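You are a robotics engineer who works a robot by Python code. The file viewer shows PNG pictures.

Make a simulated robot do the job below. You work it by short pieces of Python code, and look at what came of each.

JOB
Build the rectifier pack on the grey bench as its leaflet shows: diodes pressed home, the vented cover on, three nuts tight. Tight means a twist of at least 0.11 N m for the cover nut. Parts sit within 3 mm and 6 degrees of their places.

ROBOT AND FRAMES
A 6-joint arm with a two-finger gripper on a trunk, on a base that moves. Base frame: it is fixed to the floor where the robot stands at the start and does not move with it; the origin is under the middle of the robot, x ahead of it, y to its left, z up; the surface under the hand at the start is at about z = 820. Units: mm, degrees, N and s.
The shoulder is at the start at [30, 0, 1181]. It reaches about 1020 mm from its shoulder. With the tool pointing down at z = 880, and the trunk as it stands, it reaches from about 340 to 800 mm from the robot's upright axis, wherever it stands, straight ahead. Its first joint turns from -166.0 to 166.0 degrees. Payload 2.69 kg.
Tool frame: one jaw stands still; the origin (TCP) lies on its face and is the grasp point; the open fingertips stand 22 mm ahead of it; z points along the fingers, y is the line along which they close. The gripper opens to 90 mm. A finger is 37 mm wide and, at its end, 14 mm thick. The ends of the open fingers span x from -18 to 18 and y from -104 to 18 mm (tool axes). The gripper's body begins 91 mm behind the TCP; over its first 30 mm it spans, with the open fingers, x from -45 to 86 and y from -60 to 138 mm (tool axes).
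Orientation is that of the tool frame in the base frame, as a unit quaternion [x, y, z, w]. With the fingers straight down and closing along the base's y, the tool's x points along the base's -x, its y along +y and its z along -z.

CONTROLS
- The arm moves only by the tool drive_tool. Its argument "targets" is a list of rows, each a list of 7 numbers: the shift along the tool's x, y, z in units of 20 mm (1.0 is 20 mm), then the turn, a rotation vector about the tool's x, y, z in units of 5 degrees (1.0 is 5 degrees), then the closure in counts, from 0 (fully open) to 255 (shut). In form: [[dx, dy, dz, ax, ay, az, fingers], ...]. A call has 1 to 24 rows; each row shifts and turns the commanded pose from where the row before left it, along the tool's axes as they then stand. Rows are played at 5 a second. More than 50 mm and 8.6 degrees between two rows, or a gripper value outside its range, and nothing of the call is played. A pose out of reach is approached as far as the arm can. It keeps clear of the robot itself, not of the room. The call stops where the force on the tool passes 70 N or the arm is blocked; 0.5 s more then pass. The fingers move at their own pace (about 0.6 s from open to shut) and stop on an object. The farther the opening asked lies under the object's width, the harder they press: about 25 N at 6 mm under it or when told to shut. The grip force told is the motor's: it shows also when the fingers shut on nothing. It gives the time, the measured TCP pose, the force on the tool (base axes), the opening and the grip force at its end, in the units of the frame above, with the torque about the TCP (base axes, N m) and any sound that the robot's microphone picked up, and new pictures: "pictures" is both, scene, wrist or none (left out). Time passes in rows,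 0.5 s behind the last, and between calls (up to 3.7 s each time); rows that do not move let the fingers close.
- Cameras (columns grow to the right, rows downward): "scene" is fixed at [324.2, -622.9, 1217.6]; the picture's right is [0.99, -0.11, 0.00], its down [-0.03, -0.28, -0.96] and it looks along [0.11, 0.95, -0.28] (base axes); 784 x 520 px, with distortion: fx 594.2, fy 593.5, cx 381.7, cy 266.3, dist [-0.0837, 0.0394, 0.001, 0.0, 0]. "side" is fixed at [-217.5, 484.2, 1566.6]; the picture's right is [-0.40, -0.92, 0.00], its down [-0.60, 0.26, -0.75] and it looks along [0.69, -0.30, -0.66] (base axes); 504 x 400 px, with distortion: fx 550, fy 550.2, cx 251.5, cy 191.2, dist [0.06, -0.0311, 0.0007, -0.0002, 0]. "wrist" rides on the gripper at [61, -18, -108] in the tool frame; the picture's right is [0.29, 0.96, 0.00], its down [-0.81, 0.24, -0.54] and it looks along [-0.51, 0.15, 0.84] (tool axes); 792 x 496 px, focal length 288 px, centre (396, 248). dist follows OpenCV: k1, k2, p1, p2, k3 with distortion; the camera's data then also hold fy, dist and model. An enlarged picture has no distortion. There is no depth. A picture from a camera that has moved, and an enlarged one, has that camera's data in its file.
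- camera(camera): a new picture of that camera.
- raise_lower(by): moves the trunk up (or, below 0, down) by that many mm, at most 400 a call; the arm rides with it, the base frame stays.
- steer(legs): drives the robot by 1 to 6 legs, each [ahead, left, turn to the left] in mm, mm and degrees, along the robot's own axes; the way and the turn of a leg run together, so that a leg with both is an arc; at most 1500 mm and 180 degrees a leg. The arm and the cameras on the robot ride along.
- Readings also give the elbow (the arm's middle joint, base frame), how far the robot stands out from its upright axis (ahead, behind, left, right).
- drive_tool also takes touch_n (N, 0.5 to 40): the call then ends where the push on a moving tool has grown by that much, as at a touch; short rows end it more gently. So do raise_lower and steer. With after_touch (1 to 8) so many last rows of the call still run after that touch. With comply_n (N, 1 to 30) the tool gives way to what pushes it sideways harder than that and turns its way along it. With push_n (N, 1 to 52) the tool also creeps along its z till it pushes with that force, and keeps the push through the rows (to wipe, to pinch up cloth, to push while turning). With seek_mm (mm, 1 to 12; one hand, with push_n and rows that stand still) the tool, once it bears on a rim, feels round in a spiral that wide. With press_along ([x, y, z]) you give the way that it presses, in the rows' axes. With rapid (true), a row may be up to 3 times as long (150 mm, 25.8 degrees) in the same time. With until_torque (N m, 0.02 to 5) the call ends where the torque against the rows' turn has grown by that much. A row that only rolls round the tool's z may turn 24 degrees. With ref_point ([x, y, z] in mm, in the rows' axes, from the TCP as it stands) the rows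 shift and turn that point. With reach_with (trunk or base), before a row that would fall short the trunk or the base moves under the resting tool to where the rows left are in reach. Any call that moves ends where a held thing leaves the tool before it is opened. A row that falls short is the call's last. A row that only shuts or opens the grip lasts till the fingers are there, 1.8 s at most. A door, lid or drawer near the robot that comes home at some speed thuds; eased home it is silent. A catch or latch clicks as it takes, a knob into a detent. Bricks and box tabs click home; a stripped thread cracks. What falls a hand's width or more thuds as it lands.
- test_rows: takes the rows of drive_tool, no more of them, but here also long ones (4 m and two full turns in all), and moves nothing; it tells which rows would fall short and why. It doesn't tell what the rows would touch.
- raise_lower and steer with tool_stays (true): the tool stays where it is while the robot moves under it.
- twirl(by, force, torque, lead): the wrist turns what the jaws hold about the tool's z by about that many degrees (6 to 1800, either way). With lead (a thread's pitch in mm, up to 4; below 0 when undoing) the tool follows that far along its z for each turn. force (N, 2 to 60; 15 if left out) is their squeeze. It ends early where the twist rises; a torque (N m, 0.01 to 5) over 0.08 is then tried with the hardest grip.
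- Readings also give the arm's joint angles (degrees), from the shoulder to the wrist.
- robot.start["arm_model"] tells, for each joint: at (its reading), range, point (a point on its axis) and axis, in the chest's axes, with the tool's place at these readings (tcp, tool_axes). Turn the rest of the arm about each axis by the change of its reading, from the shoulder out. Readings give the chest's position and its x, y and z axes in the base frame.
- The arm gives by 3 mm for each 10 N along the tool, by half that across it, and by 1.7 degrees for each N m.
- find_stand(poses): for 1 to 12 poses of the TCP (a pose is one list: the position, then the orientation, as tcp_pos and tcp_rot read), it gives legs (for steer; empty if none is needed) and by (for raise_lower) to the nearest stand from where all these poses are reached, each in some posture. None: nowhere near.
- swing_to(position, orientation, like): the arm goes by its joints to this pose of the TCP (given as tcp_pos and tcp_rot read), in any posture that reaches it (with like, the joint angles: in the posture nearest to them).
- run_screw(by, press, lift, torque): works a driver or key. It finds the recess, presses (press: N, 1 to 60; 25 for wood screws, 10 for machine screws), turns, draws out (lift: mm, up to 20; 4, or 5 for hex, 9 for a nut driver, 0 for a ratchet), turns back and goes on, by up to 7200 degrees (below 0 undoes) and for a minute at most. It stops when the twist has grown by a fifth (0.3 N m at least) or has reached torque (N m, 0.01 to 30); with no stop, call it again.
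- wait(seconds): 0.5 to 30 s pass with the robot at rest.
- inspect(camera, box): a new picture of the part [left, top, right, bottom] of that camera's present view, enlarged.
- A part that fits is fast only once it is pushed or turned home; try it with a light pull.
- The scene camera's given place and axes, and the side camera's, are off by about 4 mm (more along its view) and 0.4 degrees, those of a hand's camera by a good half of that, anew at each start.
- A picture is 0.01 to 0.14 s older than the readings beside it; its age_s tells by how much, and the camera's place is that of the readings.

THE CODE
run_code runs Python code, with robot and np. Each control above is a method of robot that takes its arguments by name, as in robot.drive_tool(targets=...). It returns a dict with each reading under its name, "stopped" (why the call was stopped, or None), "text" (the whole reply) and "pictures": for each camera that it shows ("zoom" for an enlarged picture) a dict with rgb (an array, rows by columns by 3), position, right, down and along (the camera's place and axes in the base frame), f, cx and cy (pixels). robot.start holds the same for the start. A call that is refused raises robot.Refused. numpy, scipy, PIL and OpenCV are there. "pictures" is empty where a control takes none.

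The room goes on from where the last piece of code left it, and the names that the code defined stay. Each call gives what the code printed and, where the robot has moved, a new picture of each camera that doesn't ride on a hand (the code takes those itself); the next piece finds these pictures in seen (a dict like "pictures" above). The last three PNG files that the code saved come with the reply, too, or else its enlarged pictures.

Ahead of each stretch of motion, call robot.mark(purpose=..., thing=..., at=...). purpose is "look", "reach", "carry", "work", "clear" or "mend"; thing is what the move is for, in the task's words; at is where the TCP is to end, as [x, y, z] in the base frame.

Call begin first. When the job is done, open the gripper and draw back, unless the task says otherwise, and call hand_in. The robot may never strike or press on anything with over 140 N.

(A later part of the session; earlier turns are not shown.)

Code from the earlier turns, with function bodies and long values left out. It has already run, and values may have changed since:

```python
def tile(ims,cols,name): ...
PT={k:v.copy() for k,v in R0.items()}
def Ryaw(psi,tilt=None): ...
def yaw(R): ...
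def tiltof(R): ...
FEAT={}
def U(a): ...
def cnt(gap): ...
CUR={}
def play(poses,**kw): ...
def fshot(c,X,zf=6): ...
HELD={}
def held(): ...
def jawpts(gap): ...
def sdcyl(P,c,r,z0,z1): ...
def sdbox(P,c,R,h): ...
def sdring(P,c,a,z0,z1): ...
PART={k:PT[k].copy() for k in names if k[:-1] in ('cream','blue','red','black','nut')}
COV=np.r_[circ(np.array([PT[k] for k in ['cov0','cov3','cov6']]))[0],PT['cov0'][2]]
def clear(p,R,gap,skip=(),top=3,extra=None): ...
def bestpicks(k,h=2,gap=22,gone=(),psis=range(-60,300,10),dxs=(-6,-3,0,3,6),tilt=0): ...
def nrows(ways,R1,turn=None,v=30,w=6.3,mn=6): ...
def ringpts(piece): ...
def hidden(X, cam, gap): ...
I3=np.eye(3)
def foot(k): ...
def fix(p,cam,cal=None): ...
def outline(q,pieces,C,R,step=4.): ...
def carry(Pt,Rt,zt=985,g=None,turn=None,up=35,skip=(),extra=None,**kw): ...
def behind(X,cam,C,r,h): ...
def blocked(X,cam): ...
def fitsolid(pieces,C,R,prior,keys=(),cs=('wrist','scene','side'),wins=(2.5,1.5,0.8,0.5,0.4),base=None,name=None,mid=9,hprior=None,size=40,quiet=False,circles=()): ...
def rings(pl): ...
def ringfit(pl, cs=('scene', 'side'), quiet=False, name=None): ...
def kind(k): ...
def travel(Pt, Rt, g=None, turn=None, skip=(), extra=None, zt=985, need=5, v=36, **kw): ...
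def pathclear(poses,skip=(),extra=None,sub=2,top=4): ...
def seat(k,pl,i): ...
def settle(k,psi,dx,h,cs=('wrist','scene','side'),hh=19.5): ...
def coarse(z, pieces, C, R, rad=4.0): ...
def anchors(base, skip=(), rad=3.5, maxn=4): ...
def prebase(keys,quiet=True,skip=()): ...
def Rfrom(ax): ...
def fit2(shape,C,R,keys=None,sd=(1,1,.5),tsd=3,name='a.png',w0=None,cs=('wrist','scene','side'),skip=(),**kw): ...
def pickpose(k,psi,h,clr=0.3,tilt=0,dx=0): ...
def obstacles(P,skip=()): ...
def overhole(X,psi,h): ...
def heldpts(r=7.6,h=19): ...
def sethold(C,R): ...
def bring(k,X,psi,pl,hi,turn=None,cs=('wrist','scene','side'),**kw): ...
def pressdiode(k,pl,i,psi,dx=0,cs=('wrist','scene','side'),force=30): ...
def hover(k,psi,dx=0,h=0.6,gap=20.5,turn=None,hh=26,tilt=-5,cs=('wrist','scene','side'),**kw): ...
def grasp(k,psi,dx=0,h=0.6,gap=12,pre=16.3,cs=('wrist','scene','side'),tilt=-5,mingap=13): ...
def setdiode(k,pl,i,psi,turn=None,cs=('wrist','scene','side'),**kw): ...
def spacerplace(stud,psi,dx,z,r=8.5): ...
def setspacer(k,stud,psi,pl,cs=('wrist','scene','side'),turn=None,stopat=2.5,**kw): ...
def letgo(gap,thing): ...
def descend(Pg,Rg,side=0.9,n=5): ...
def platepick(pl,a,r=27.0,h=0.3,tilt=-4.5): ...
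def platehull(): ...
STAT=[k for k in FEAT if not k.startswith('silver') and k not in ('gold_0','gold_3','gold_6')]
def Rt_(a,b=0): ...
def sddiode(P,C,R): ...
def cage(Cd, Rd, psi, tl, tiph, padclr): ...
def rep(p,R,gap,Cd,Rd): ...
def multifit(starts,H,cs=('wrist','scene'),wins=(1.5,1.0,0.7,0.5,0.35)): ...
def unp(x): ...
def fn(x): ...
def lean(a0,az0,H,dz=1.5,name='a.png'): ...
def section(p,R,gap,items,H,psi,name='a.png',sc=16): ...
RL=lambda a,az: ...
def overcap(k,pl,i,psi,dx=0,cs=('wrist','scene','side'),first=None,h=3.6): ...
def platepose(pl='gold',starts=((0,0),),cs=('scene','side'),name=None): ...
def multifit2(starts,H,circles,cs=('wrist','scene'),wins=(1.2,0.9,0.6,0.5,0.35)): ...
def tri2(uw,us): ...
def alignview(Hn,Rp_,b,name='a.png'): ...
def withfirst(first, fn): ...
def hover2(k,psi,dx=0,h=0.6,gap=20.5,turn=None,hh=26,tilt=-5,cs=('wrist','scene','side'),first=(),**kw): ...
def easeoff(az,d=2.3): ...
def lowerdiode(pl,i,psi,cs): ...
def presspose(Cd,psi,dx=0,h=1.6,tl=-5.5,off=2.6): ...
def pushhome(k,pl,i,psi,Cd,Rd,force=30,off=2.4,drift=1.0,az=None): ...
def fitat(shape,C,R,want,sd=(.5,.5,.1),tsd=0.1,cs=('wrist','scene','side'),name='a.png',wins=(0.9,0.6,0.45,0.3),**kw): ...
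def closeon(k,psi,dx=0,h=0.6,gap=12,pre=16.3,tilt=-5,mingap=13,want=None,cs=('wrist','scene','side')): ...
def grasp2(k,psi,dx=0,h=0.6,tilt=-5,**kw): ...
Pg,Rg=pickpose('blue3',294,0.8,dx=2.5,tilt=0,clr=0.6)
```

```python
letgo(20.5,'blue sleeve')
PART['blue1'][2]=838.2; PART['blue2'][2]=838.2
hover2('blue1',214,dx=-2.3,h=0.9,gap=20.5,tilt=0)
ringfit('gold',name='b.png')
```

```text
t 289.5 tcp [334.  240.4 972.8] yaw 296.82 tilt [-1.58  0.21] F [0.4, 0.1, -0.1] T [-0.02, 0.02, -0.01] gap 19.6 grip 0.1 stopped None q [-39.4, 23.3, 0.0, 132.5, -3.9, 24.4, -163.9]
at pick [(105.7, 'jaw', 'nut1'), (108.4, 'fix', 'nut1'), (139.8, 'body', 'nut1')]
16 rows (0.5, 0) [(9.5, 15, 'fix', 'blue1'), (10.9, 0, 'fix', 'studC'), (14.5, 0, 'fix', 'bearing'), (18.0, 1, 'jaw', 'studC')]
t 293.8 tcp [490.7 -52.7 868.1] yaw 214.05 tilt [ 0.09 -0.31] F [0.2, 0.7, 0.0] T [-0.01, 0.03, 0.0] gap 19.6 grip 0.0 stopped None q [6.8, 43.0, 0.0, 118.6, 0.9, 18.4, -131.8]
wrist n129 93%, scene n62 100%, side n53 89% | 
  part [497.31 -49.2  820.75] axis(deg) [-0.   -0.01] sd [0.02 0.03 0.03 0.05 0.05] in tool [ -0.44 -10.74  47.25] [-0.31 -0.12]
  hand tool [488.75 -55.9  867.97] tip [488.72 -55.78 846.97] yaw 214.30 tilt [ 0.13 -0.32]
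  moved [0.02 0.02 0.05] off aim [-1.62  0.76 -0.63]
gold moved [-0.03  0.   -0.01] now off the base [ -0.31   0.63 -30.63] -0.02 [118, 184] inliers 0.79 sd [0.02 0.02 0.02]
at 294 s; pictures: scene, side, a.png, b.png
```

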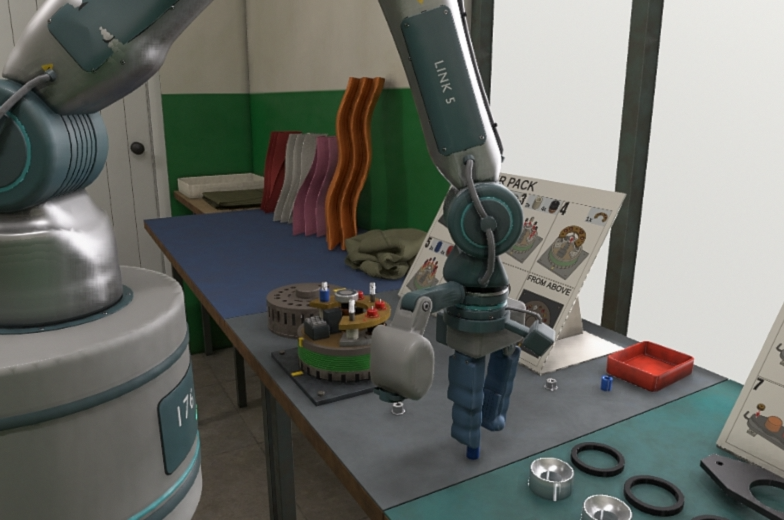

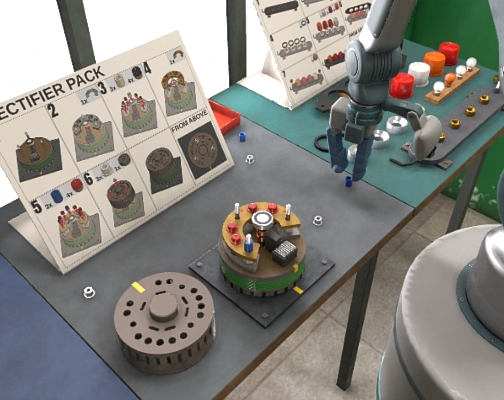

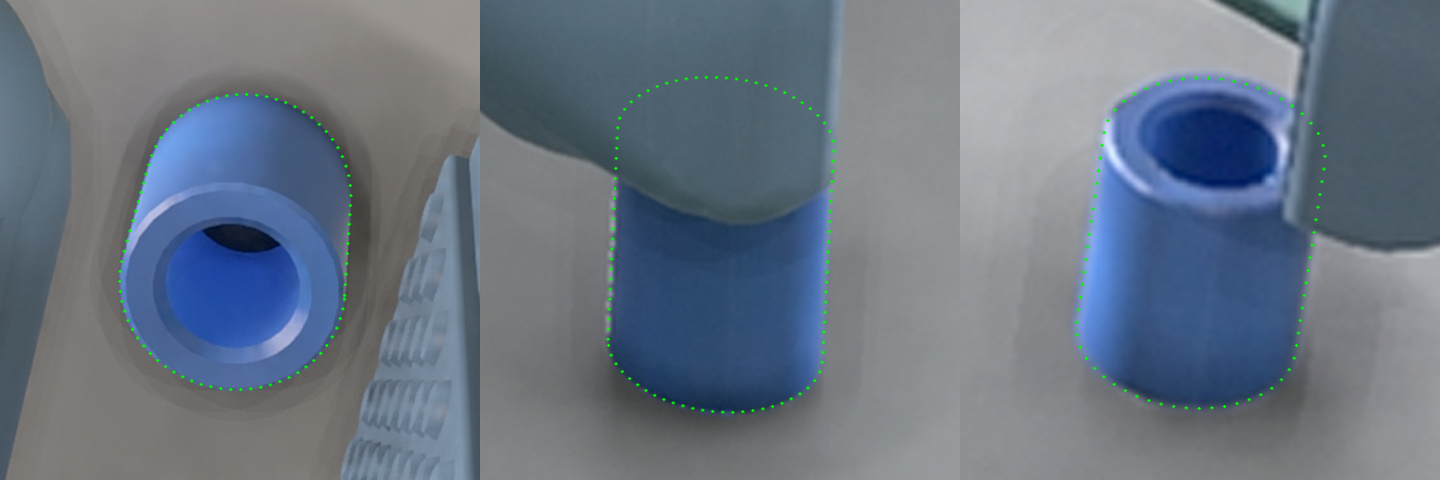

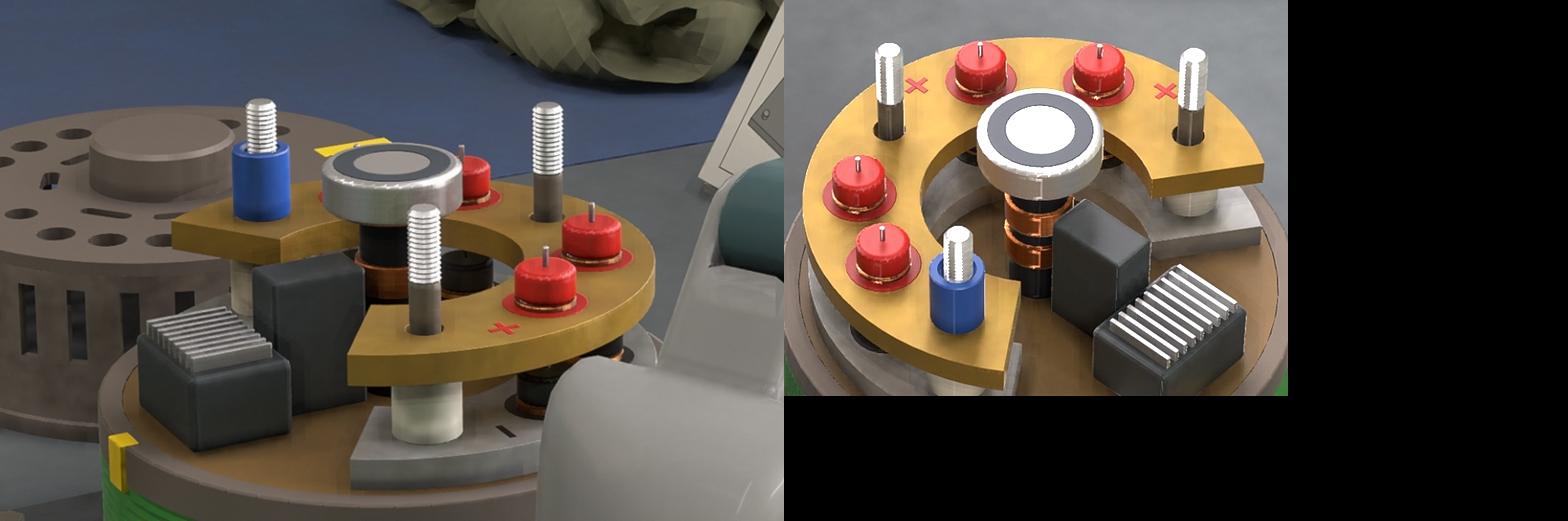

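```python
C,R=grasp2('blue1',214,dx=-2.3,h=0.9,gap=11.8,pre=16.8,tilt=0,mingap=12.8)
```

```text
t 295.2 tcp [493.9 -55.  842.6] yaw 213.79 tilt [0.06 0.36] F [0.0, 0.4, -0.4] T [-0.04, 0.01, 0.02] gap 19.6 grip 0.1 stopped None q [6.6, 46.4, 0.0, 117.6, -0.7, 15.5, -129.6]
wrist n130 98%, side n38 82% | 
  part [497.53 -49.25 820.73] axis(deg) [ 0.01 -0.01] sd [0.07 0.05 0.05 0.09 0.09] in tool [-3.07 -9.12 22.14] [ 0.28 -0.03]
  hand tool [491.6  -56.79 842.88] tip [491.66 -56.87 821.88] yaw 213.80 tilt [0.02 0.27]
  to go (tool) [-0.67 -0.02  0.28]
t 296.4 tcp [494.  -54.5 842.4] yaw 213.79 tilt [0.01 0.26] F [0.0, -0.5, 0.3] T [0.03, -0.02, 0.0] gap 13.8 grip 12.0 stopped None q [6.6, 46.5, 0.0, 117.5, -0.6, 15.8, -129.7]
  > mean force: [0.15, 0.1, 0.2]
wrist n78 94%, side n29 97% | 
  part [497.72 -48.72 820.73] axis(deg) [-1.16 -0.61] sd [0.15 0.12 0.1  0.78 0.69] in tool [-3.19 -9.08 21.68] [0.03 1.41]
  hand tool [491.93 -56.33 842.43] tip [491.93 -56.41 821.43] yaw 213.67 tilt [-0.1   0.17]
at 296 s; pictures: scene, side, a.png, b.png
```

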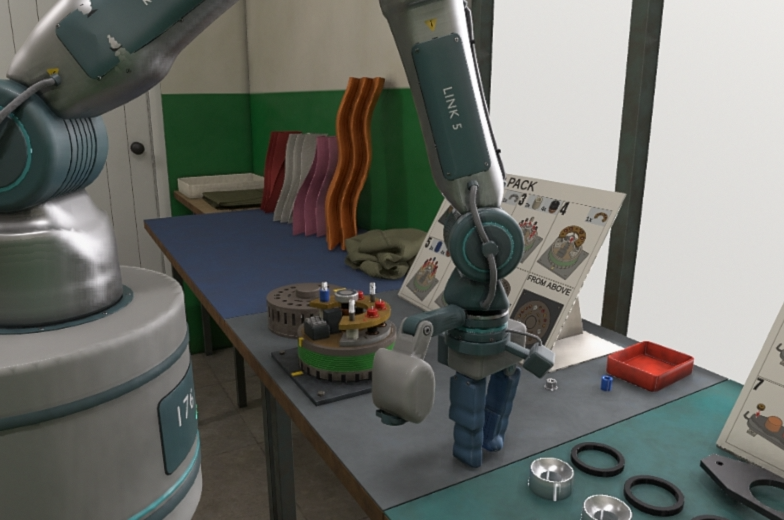

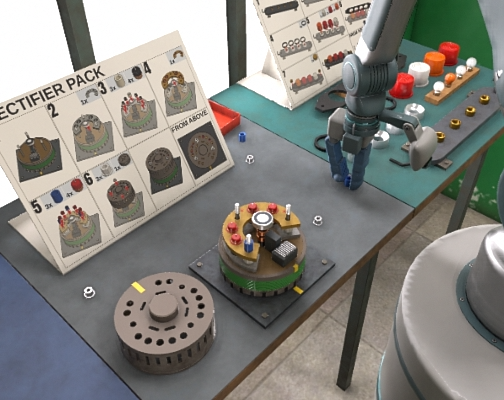

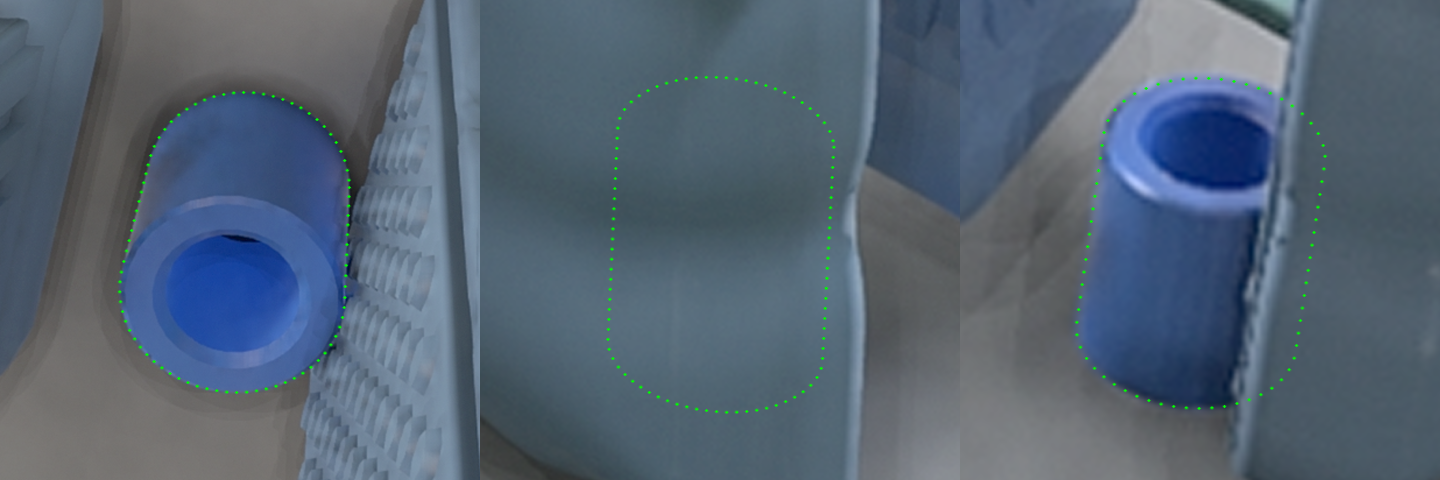

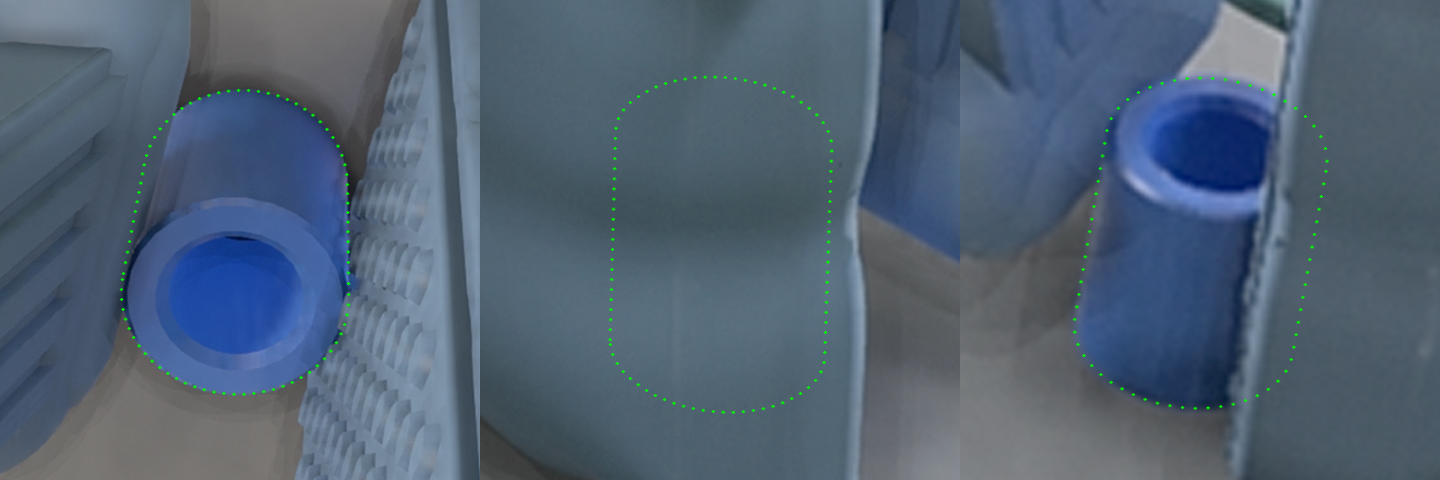

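```python
S=np.r_[PT['studA'][:2],916.53]
sc=[(clear(*overhole(S,psi,2.5),20,('gold','studA','blue1'),1)[0][0],psi) for psi in range(204,222)]; print(sc); psi=max(sc)[1]
C,R=setspacer('blue1','A',psi,'gold')
```

```text
[(2.6, 204), (2.8, 205), (2.8, 206), (2.6, 207), (2.4, 208), (2.3, 209), (2.2, 210), (2.0, 211), (1.8, 212), (1.7, 213), (1.5, 214), (1.3, 215), (1.1, 216), (0.9, 217), (0.6, 218), (0.4, 219), (0.2, 220), (-0.1, 221)]
at bottom [(2.8, 'fix', 'red3'), (3.1, 'fix', 'red1'), (3.6, 'fix', 'bearing')]
at place [(4.2, 'fix', 'studA'), (7.2, 'fix', 'bearing'), (10.7, 'jaw', 'studA')]
14 rows (0.5, 0) [(7.8, 13, 'held', 'studA'), (8.9, 13, 'fix', 'studA'), (13.8, 13, 'fix', 'bearing'), (16.9, 13, 'jaw', 'studA')]
t 300.3 tcp [400.7 231.3 974.4] yaw 206.09 tilt [-1.34  0.02] F [-0.2, -0.1, 0.3] T [0.02, 0.02, 0.01] gap 13.8 grip 12.2 stopped None q [-31.9, 27.4, 0.0, 123.4, 0.0, 30.3, -84.2]
wrist n77 96%, scene n28 93%, side n26 92%, ring n72 100%, ring n59 100%, ring n41 100% | gold_4:0.1 gold_5:0.3 bearing:0.2 cov0:0.3 cov6:0.3
  part [405.87 235.65 953.38] axis(deg) [-0.27 -0.23] sd [0.04 0.04 0.07 0.24 0.26] in tool [-3.26 -9.11 21.76] [0.14 1.7 ]
  hand tool [399.56 228.97 975.35] tip [399.13 228.73 954.35] yaw 205.98 tilt [-1.35  0.05]
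  error [-1.73  0.51  6.22]
t 301.2 tcp [403.8 230.5 971.7] yaw 206.09 tilt [-1.34  0.02] F [0.8, -1.0, 0.1] T [0.01, -0.03, 0.0] gap 13.8 grip 11.8 stopped None q [-31.7, 28.0, 0.0, 123.1, 0.0, 30.0, -84.3]
wrist n77 96%, scene n28 86%, side n27 89%, ring n65 100%, ring n57 100%, ring n43 100% | gold_4:0.2 gold_5:0.4 bearing:0.5 cov0:0.2 cov6:0.3
  part [408.05 235.6  950.06] axis(deg) [-0.19 -0.26] sd [0.04 0.04 0.07 0.23 0.25] in tool [-3.2  -9.08 21.64] [0.21 1.6 ]
  hand tool [401.72 228.99 971.9 ] tip [401.3  228.76 950.91] yaw 205.99 tilt [-1.31  0.05]
  error [0.45 0.46 2.9 ]
t 303.8 tcp [402.5 229.7 941.9] yaw 205.99 tilt [-1.81 -0.09] F [0.2, -0.3, -0.7] T [0.01, -0.02, 0.0] gap 13.8 grip 11.4 stopped None q [-31.5, 32.1, 0.0, 123.2, 0.6, 26.4, -85.0]
wrist n62 89%, scene n27 63%, side n26 77%, ring n12 100%, ring n55 100%, ring n51 100%, ring n43 100% | gold_4:0.3 gold_5:0.5 bearing:0.5 cov0:0.3 cov6:0.3
  part [406.83 234.97 918.64] axis(deg) [ 0.72 -0.98] sd [0.05 0.04 0.08 0.26 0.28] in tool [-3.51 -9.08 21.69] [1.02 1.63]
  hand tool [400.86 228.08 940.6 ] tip [400.22 227.84 919.61] yaw 205.97 tilt [-1.85 -0.18]
  above plate [-0.77 -0.17  2.11]
at 304 s; pictures: scene, side, a.png, b.png
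```

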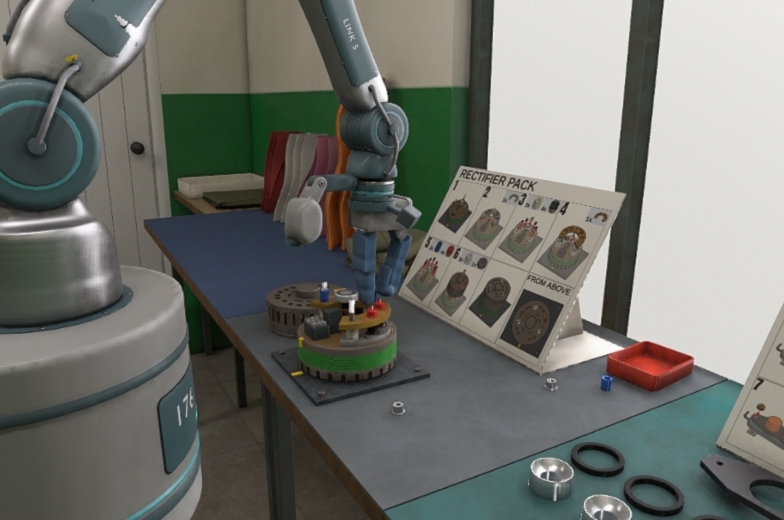

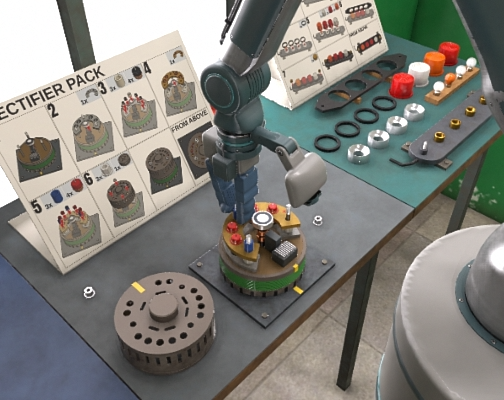

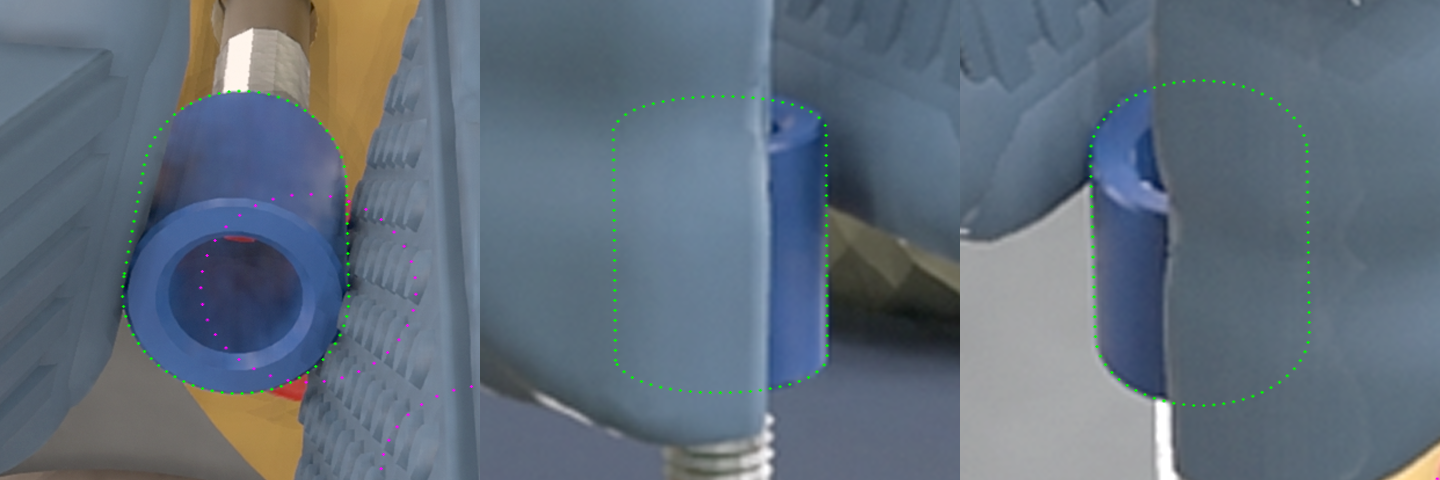

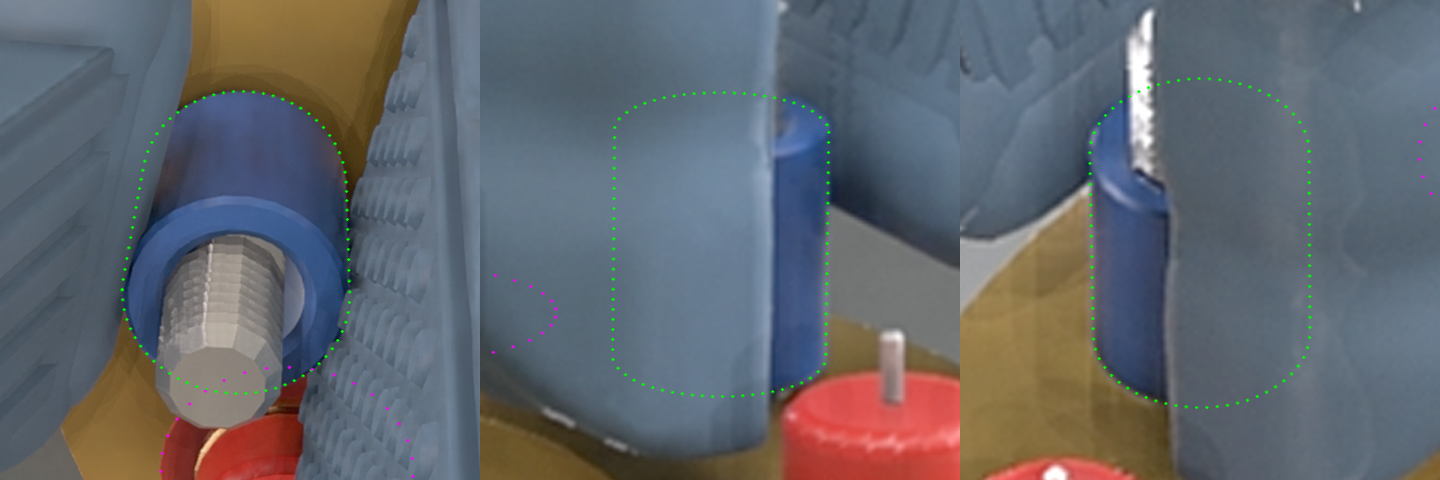

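```python
sc=[(clear(*pickpose('blue2',psi,0.9,dx=-1),20.5,('blue2',),1)[0],psi) for psi in range(128,150,3)]; print(sc); psi2=max(sc)[1]
letgo(20.5,'blue sleeve')
hover2('blue2',psi2,dx=-1,h=0.9,gap=20.5,tilt=0)
```

```text
[((-4.0, 'body', 'leaflet'), 128), ((-3.8, 'body', 'leaflet'), 131), ((-2.7, 'body', 'leaflet'), 134), ((2.1, 'body', 'leaflet'), 137), ((6.8, 'body', 'leaflet'), 140), ((8.5, 'jaw', 'tray'), 143), ((7.0, 'jaw', 'tray'), 146), ((5.6, 'jaw', 'tray'), 149)]
t 305.7 tcp [403.7 229.8 976.5] yaw 205.99 tilt [-1.97 -0.12] F [0.4, 0.2, -0.2] T [-0.01, 0.01, 0.01] gap 19.4 grip 0.0 stopped None q [-31.5, 27.8, 0.0, 122.8, 0.5, 31.2, -84.9]
at pick [(8.5, 'jaw', 'tray'), (11.5, 'body', 'leaflet'), (29.8, 'fix', 'tray')]
15 rows (0.5, 0) [(9.1, 0, 'fix', 'studA'), (9.5, 14, 'fix', 'blue2'), (15.6, 14, 'jaw', 'tray'), (16.0, 0, 'fix', 'bearing')]
t 309.3 tcp [725.7  95.9 871.9] yaw 142.98 tilt [0.1  0.31] F [-0.5, -0.3, -0.4] T [-0.02, 0.01, -0.03] gap 19.4 grip 0.1 stopped None q [-8.0, 64.4, 0.0, 65.1, -0.3, 50.2, -44.8]
wrist n124 86%, scene n110 62%, side n26 65% | 
  part [730.28  90.29 820.76] axis(deg) [ 0.02 -0.02] sd [0.04 0.05 0.03 0.05 0.05] in tool [ 0.09 -8.49 49.89] [ 0.18 -0.14]
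  hand tool [723.56  95.64 870.63] tip [723.55  95.56 849.63] yaw 143.10 tilt [0.11 0.18]
  moved [0.09 0.33 0.06] off aim [1.88 0.52 2.03]
t 310.4 tcp [722.1  96.  863.3] yaw 143.08 tilt [0.05 0.15] F [-0.3, -0.7, -0.2] T [0.02, 0.02, 0.0] gap 19.4 grip 0.0 stopped None q [-8.0, 64.9, 0.0, 65.7, -0.3, 49.2, -44.9]
wrist n125 90%, scene n111 57%, side n11 100% | 
  part [730.25  90.25 820.79] axis(deg) [ 0.02 -0.01] sd [0.05 0.08 0.04 0.05 0.05] in tool [ -2.05 -10.32  41.45] [ 0.12 -0.09]
  hand tool [720.78  94.91 862.23] tip [720.77  94.86 841.23] yaw 143.10 tilt [0.06 0.13]
  off aim [-0.9  -0.2  -0.87]
at 310 s; pictures: scene, side, a.png
```

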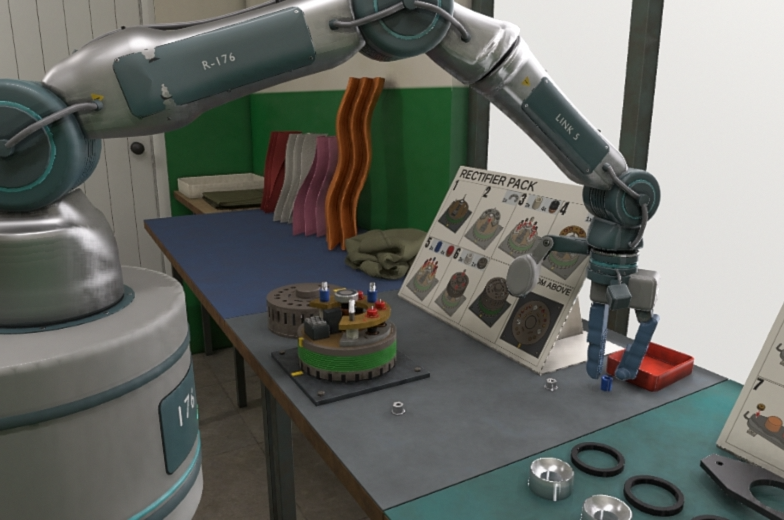

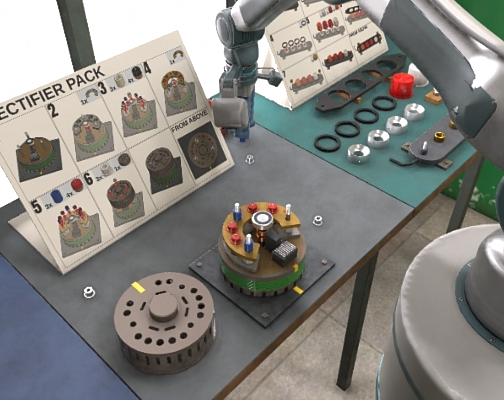

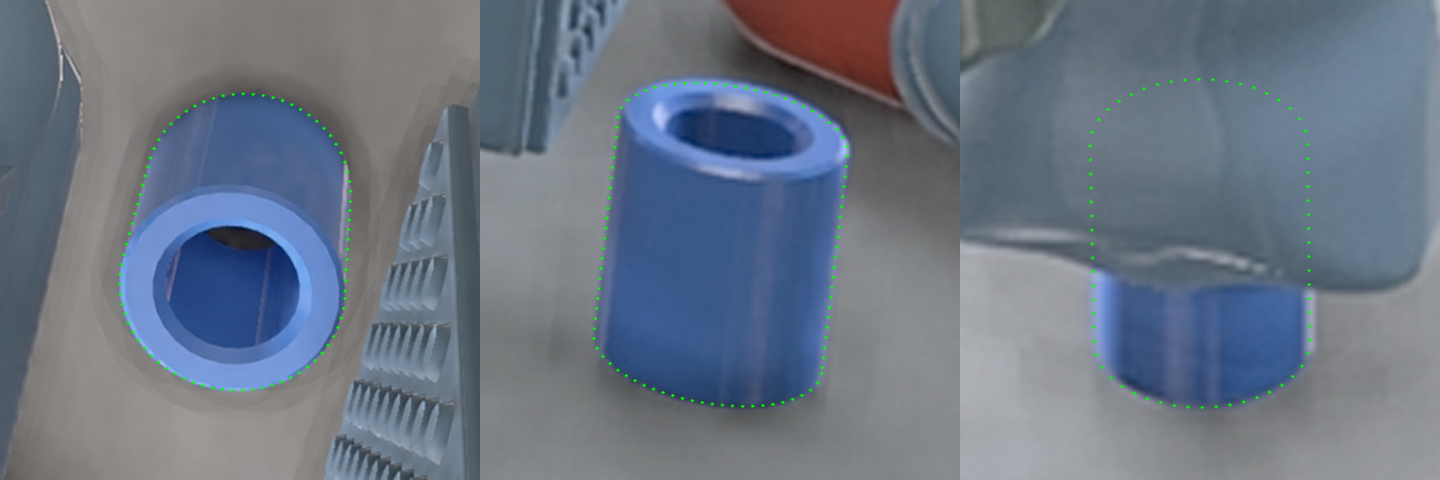

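```python
C,R=grasp2('blue2',143,dx=-1,h=1.0,gap=11.8,pre=16.8,tilt=0,mingap=12.8)
```

```text
t 311.9 tcp [723.   96.7 842.5] yaw 143.08 tilt [0.05 0.15] F [-0.2, 0.3, -0.4] T [-0.01, -0.04, 0.01] gap 19.4 grip 0.1 stopped None q [-8.0, 67.0, 0.0, 64.5, -0.3, 48.3, -44.9]
wrist n123 93%, scene n105 50% | 
  part [730.2   90.51 820.75] axis(deg) [-0.01 -0.01] sd [0.06 0.09 0.04 0.1  0.09] in tool [-1.08 -9.29 21.67] [ 0.12 -0.13]
  hand tool [722.1   95.27 842.39] tip [722.11  95.21 821.39] yaw 143.21 tilt [0.13 0.12]
  to go (tool) [-0.04 -0.23 -0.31]
t 313.1 tcp [723.6  96.5 841.7] yaw 143.08 tilt [-0.15  0.05] F [-0.3, -0.5, 0.8] T [-0.03, 0.02, -0.01] gap 13.7 grip 10.1 stopped None q [-7.8, 67.2, 0.0, 64.2, 0.3, 48.5, -45.4]
  > mean force: [-0.02, 0.07, 0.06]
wrist n89 90%, scene n53 66% | 
  part [730.32  91.04 820.82] axis(deg) [-1.69 -1.25] sd [0.13 0.21 0.09 0.65 0.42] in tool [-0.   -9.06 19.4 ] [1.97 0.86]
  hand tool [723.13  96.41 840.26] tip [723.06  96.48 819.26] yaw 143.19 tilt [-0.25 -0.04]
at 313 s; pictures: scene, side, a.png, b.png
```

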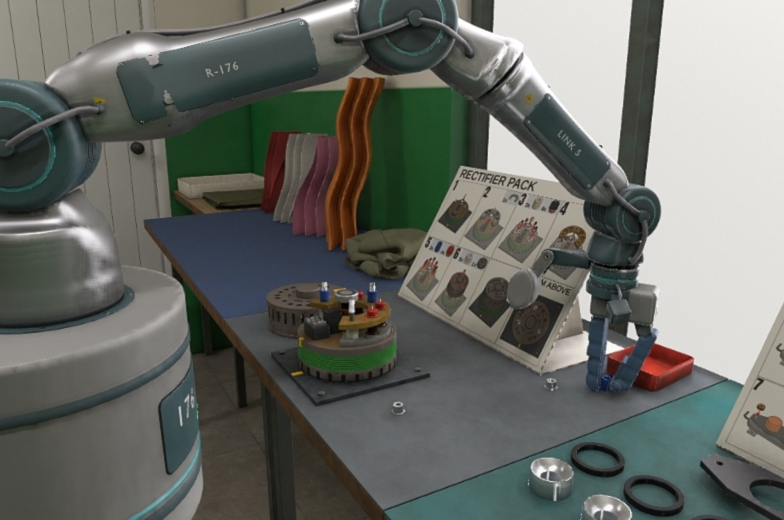

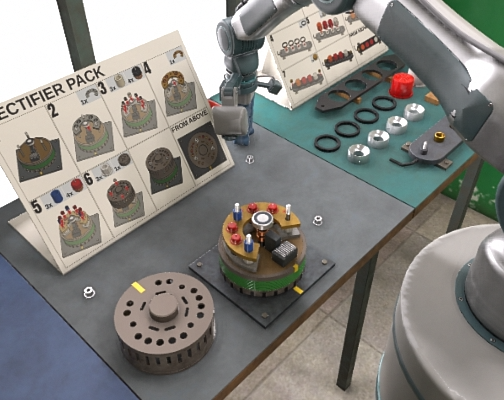

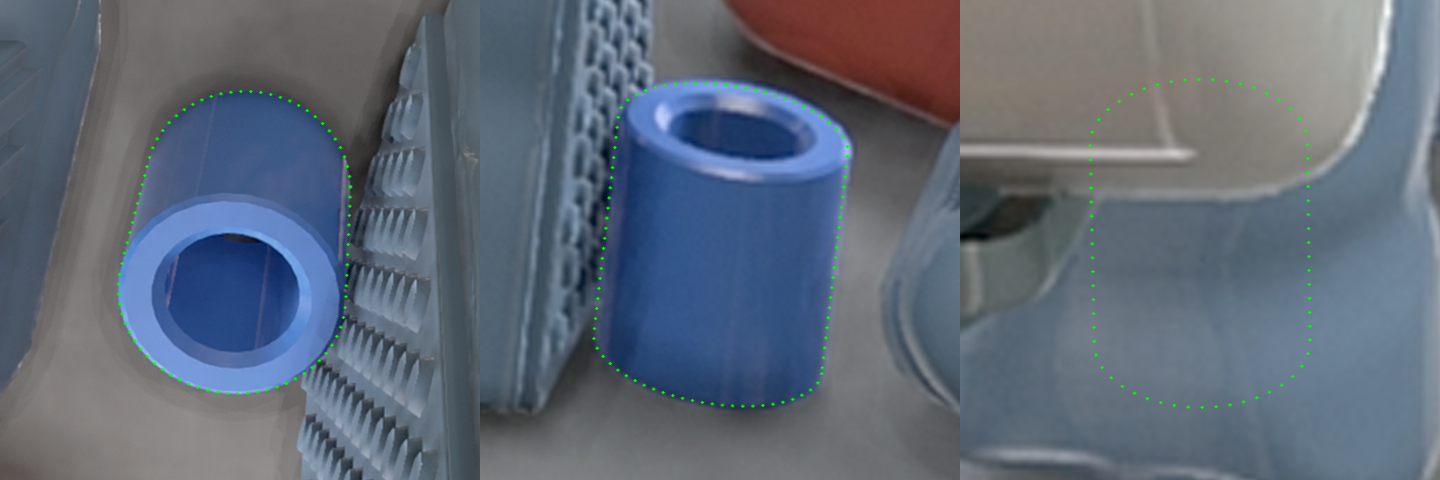

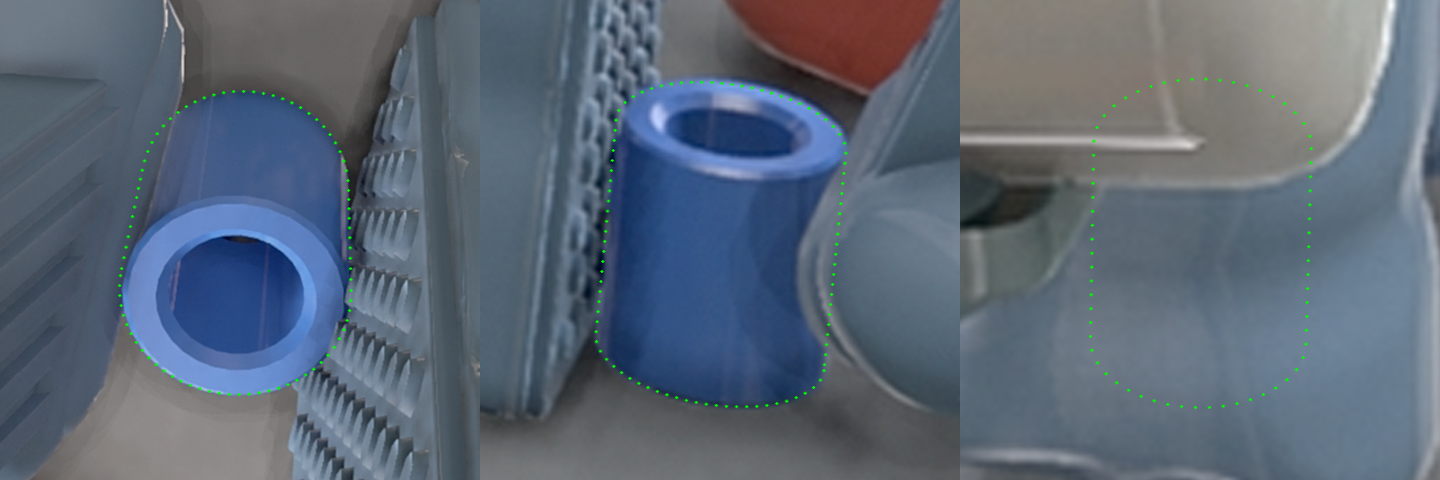

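```python
CUR['p']=np.array([722.3,95.3,841.9]); HELD['c']=np.array([-1.0,-9.05,21.2]); HELD['R']=Ryaw(143,(-1.4,0,0)).T
C,R=setspacer('blue2','B',98,'gold')
```

```text
at bottom [(4.1, 'fix', 'bearing'), (6.5, 'fix', 'red2'), (7.5, 'fix', 'brush')]
at place [(4.1, 'fix', 'studB'), (7.0, 'fix', 'bearing'), (10.4, 'jaw', 'studB')]
16 rows (0.5, 0) [(7.8, 15, 'held', 'studB'), (8.4, 15, 'fix', 'studB'), (12.1, 0, 'jaw', 'tray'), (13.4, 15, 'fix', 'bearing')]
t 316.7 tcp [369.8 171.2 973.7] yaw 97.91 tilt [-1.13 -0.31] F [0.3, -0.4, 0.3] T [-0.01, 0.01, -0.04] gap 13.7 grip 10.3 stopped None q [-25.9, 22.2, 0.0, 134.5, 2.8, 22.6, 15.4]
wrist n74 99%, side n24 83%, ring n50 92%, ring n50 100%, ring n30 100% | gold_1:0.8 gold_2:0.1 bearing:0.6 cov0:1.1 cov3:0.2 cov6:1.4
  part [372.74 162.44 952.51] axis(deg) [-0.09  0.25] sd [0.06 0.05 0.15 0.27 0.35] in tool [-0.68 -8.95 21.31] [-0.26  1.53]
  hand tool [370.78 170.73 974.01] tip [370.83 171.2  953.02] yaw 97.93 tilt [-1.27 -0.32]
  error [1.66 4.52 5.35]
t 317.7 tcp [368.8 164.6 971.7] yaw 97.79 tilt [-1.39  0.25] F [0.2, 0.8, -0.3] T [-0.03, -0.01, -0.01] gap 13.7 grip 10.0 stopped None q [-25.1, 22.5, 0.0, 134.8, 3.6, 22.5, 13.8]
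wrist n74 100%, side n23 87%, ring n50 90%, ring n50 100%, ring n34 100% | gold_1:1.0 gold_2:0.3 bearing:0.4 cov0:1.1 cov3:0.3 cov6:1.3
  part [371.13 157.03 949.85] axis(deg) [0.43 0.31] sd [0.06 0.05 0.14 0.26 0.32] in tool [-0.62 -8.98 21.2 ] [-0.22  1.66]
  hand tool [369.44 165.32 971.27] tip [369.28 165.83 950.28] yaw 97.93 tilt [-1.41  0.25]
  error [ 0.05 -0.9   2.69]
t 320.2 tcp [367.9 166.7 941.2] yaw 97.91 tilt [-1.58 -0.34] F [1.3, -1.7, 0.9] T [-0.07, -0.02, 0.0] gap 13.7 grip 9.9 stopped None q [-25.3, 26.8, 0.0, 135.4, 4.9, 17.0, 12.7]
wrist n58 95%, side n22 95%, ring n50 88%, ring n42 100%, ring n19 100%, ring n33 100% | gold_1:1.0 cov0:0.9 cov3:0.4 cov6:0.7
  part [370.67 158.66 919.61] axis(deg) [0.8  0.04] sd [0.06 0.05 0.14 0.28 0.33] in tool [-0.75 -8.94 21.68] [-1.06  1.55]
  hand tool [368.69 166.79 941.52] tip [368.7  167.39 920.53] yaw 97.88 tilt [-1.62 -0.25]
  above plate [-0.41  0.74  3.08]
at 320 s; pictures: scene, side, a.png, b.png
```

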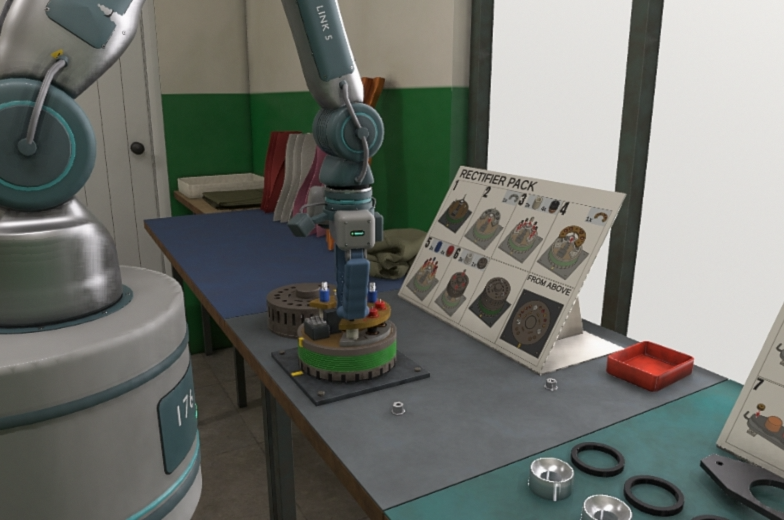

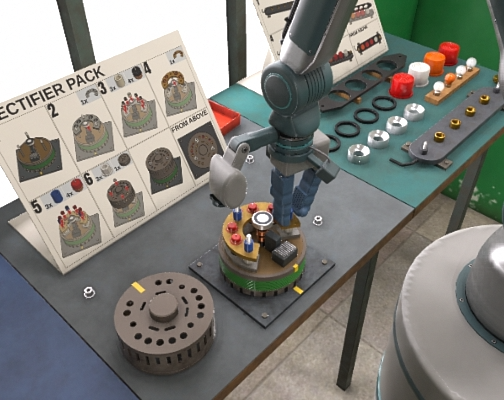

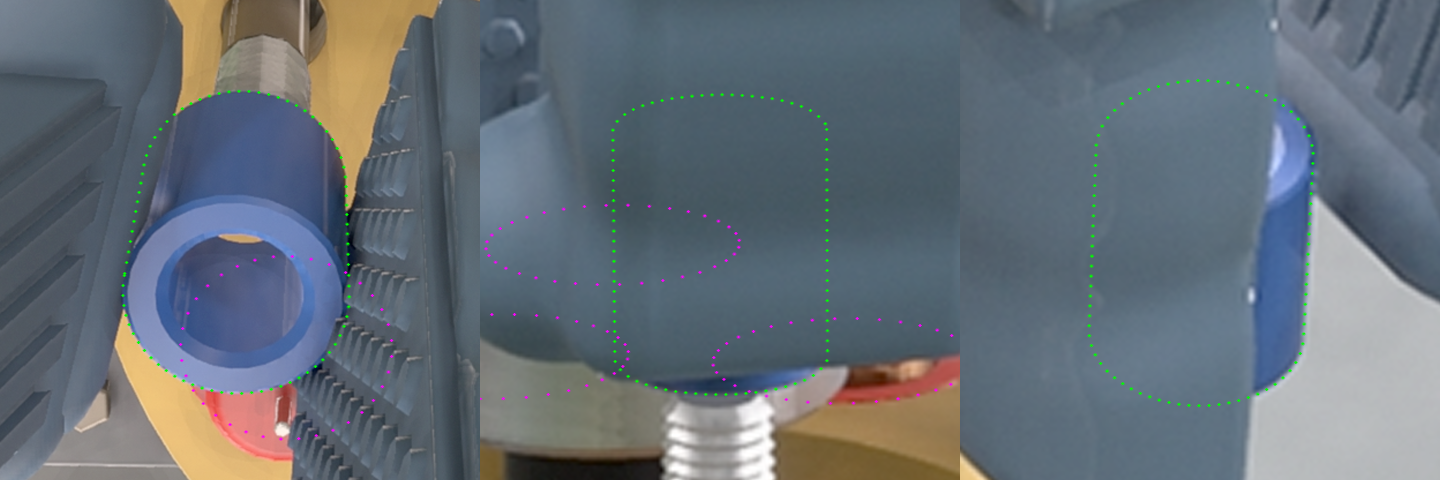

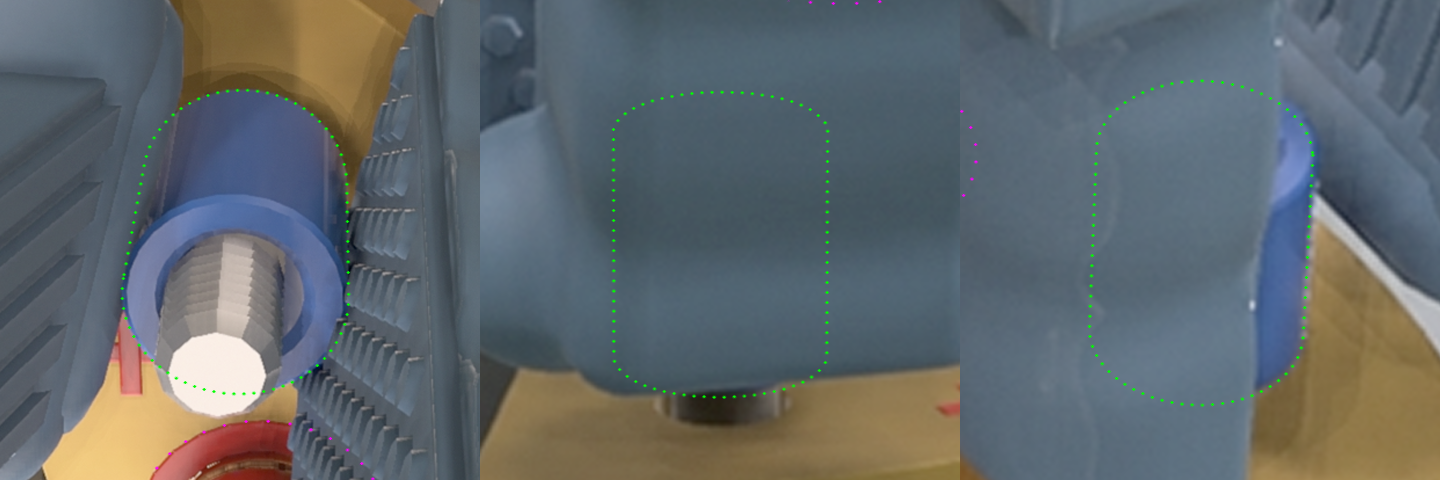

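```python
z1=robot.inspect(camera='scene',box=[400,235,570,370])['pictures']['zoom']
z2=robot.inspect(camera='side',box=[40,130,225,275])['pictures']['zoom']
z3=fshot('side',COV,4.2); z4=fshot('scene',COV-[0,0,15],6)
tile([z1,z2],2,'a.png'); tile([z3,z4],2,'b.png')
print(COV,[ (k,PT[k],FEAT[k]) for k in ('cov0','cov3','cov6')],STAT)
for g in (15,30,38,42,50):
    J=jawpts(g); i=J[:,1].argmax(); print(g,cnt(g),'equator',J[i],'lowest',J[J[:,2].argmax()])
```

```text
[305.81 399.34 875.91] [('cov0', array([337.76, 360.86, 875.91]), (4.87, 1)), ('cov3', array([264.17, 371.63, 875.95]), (4.87, 1)), ('cov6', array([300.76, 449.11, 875.92]), (4.87, 1))] ['gold_1', 'gold_2', 'gold_4', 'gold_5', 'bearing', 'cov0', 'cov3', 'cov6']
15 214.81481481481484 equator [-11.8  -16.44   5.82] lowest [-11.8  -25.24  15.39]
30 172.0797720797721 equator [-11.8  -31.58   9.93] lowest [-11.8  -41.84  17.92]
38 149.2877492877493 equator [-11.8  -39.51   7.53] lowest [-11.8  -50.67  18.14]
42 137.8917378917379 equator [-11.8  -43.47   7.85] lowest [-11.8  -51.54  18.05]
50 115.09971509971513 equator [-16.   -50.92 -88.04] lowest [-11.8  -60.38  17.42]
at 320 s; pictures: a.png, b.png
```

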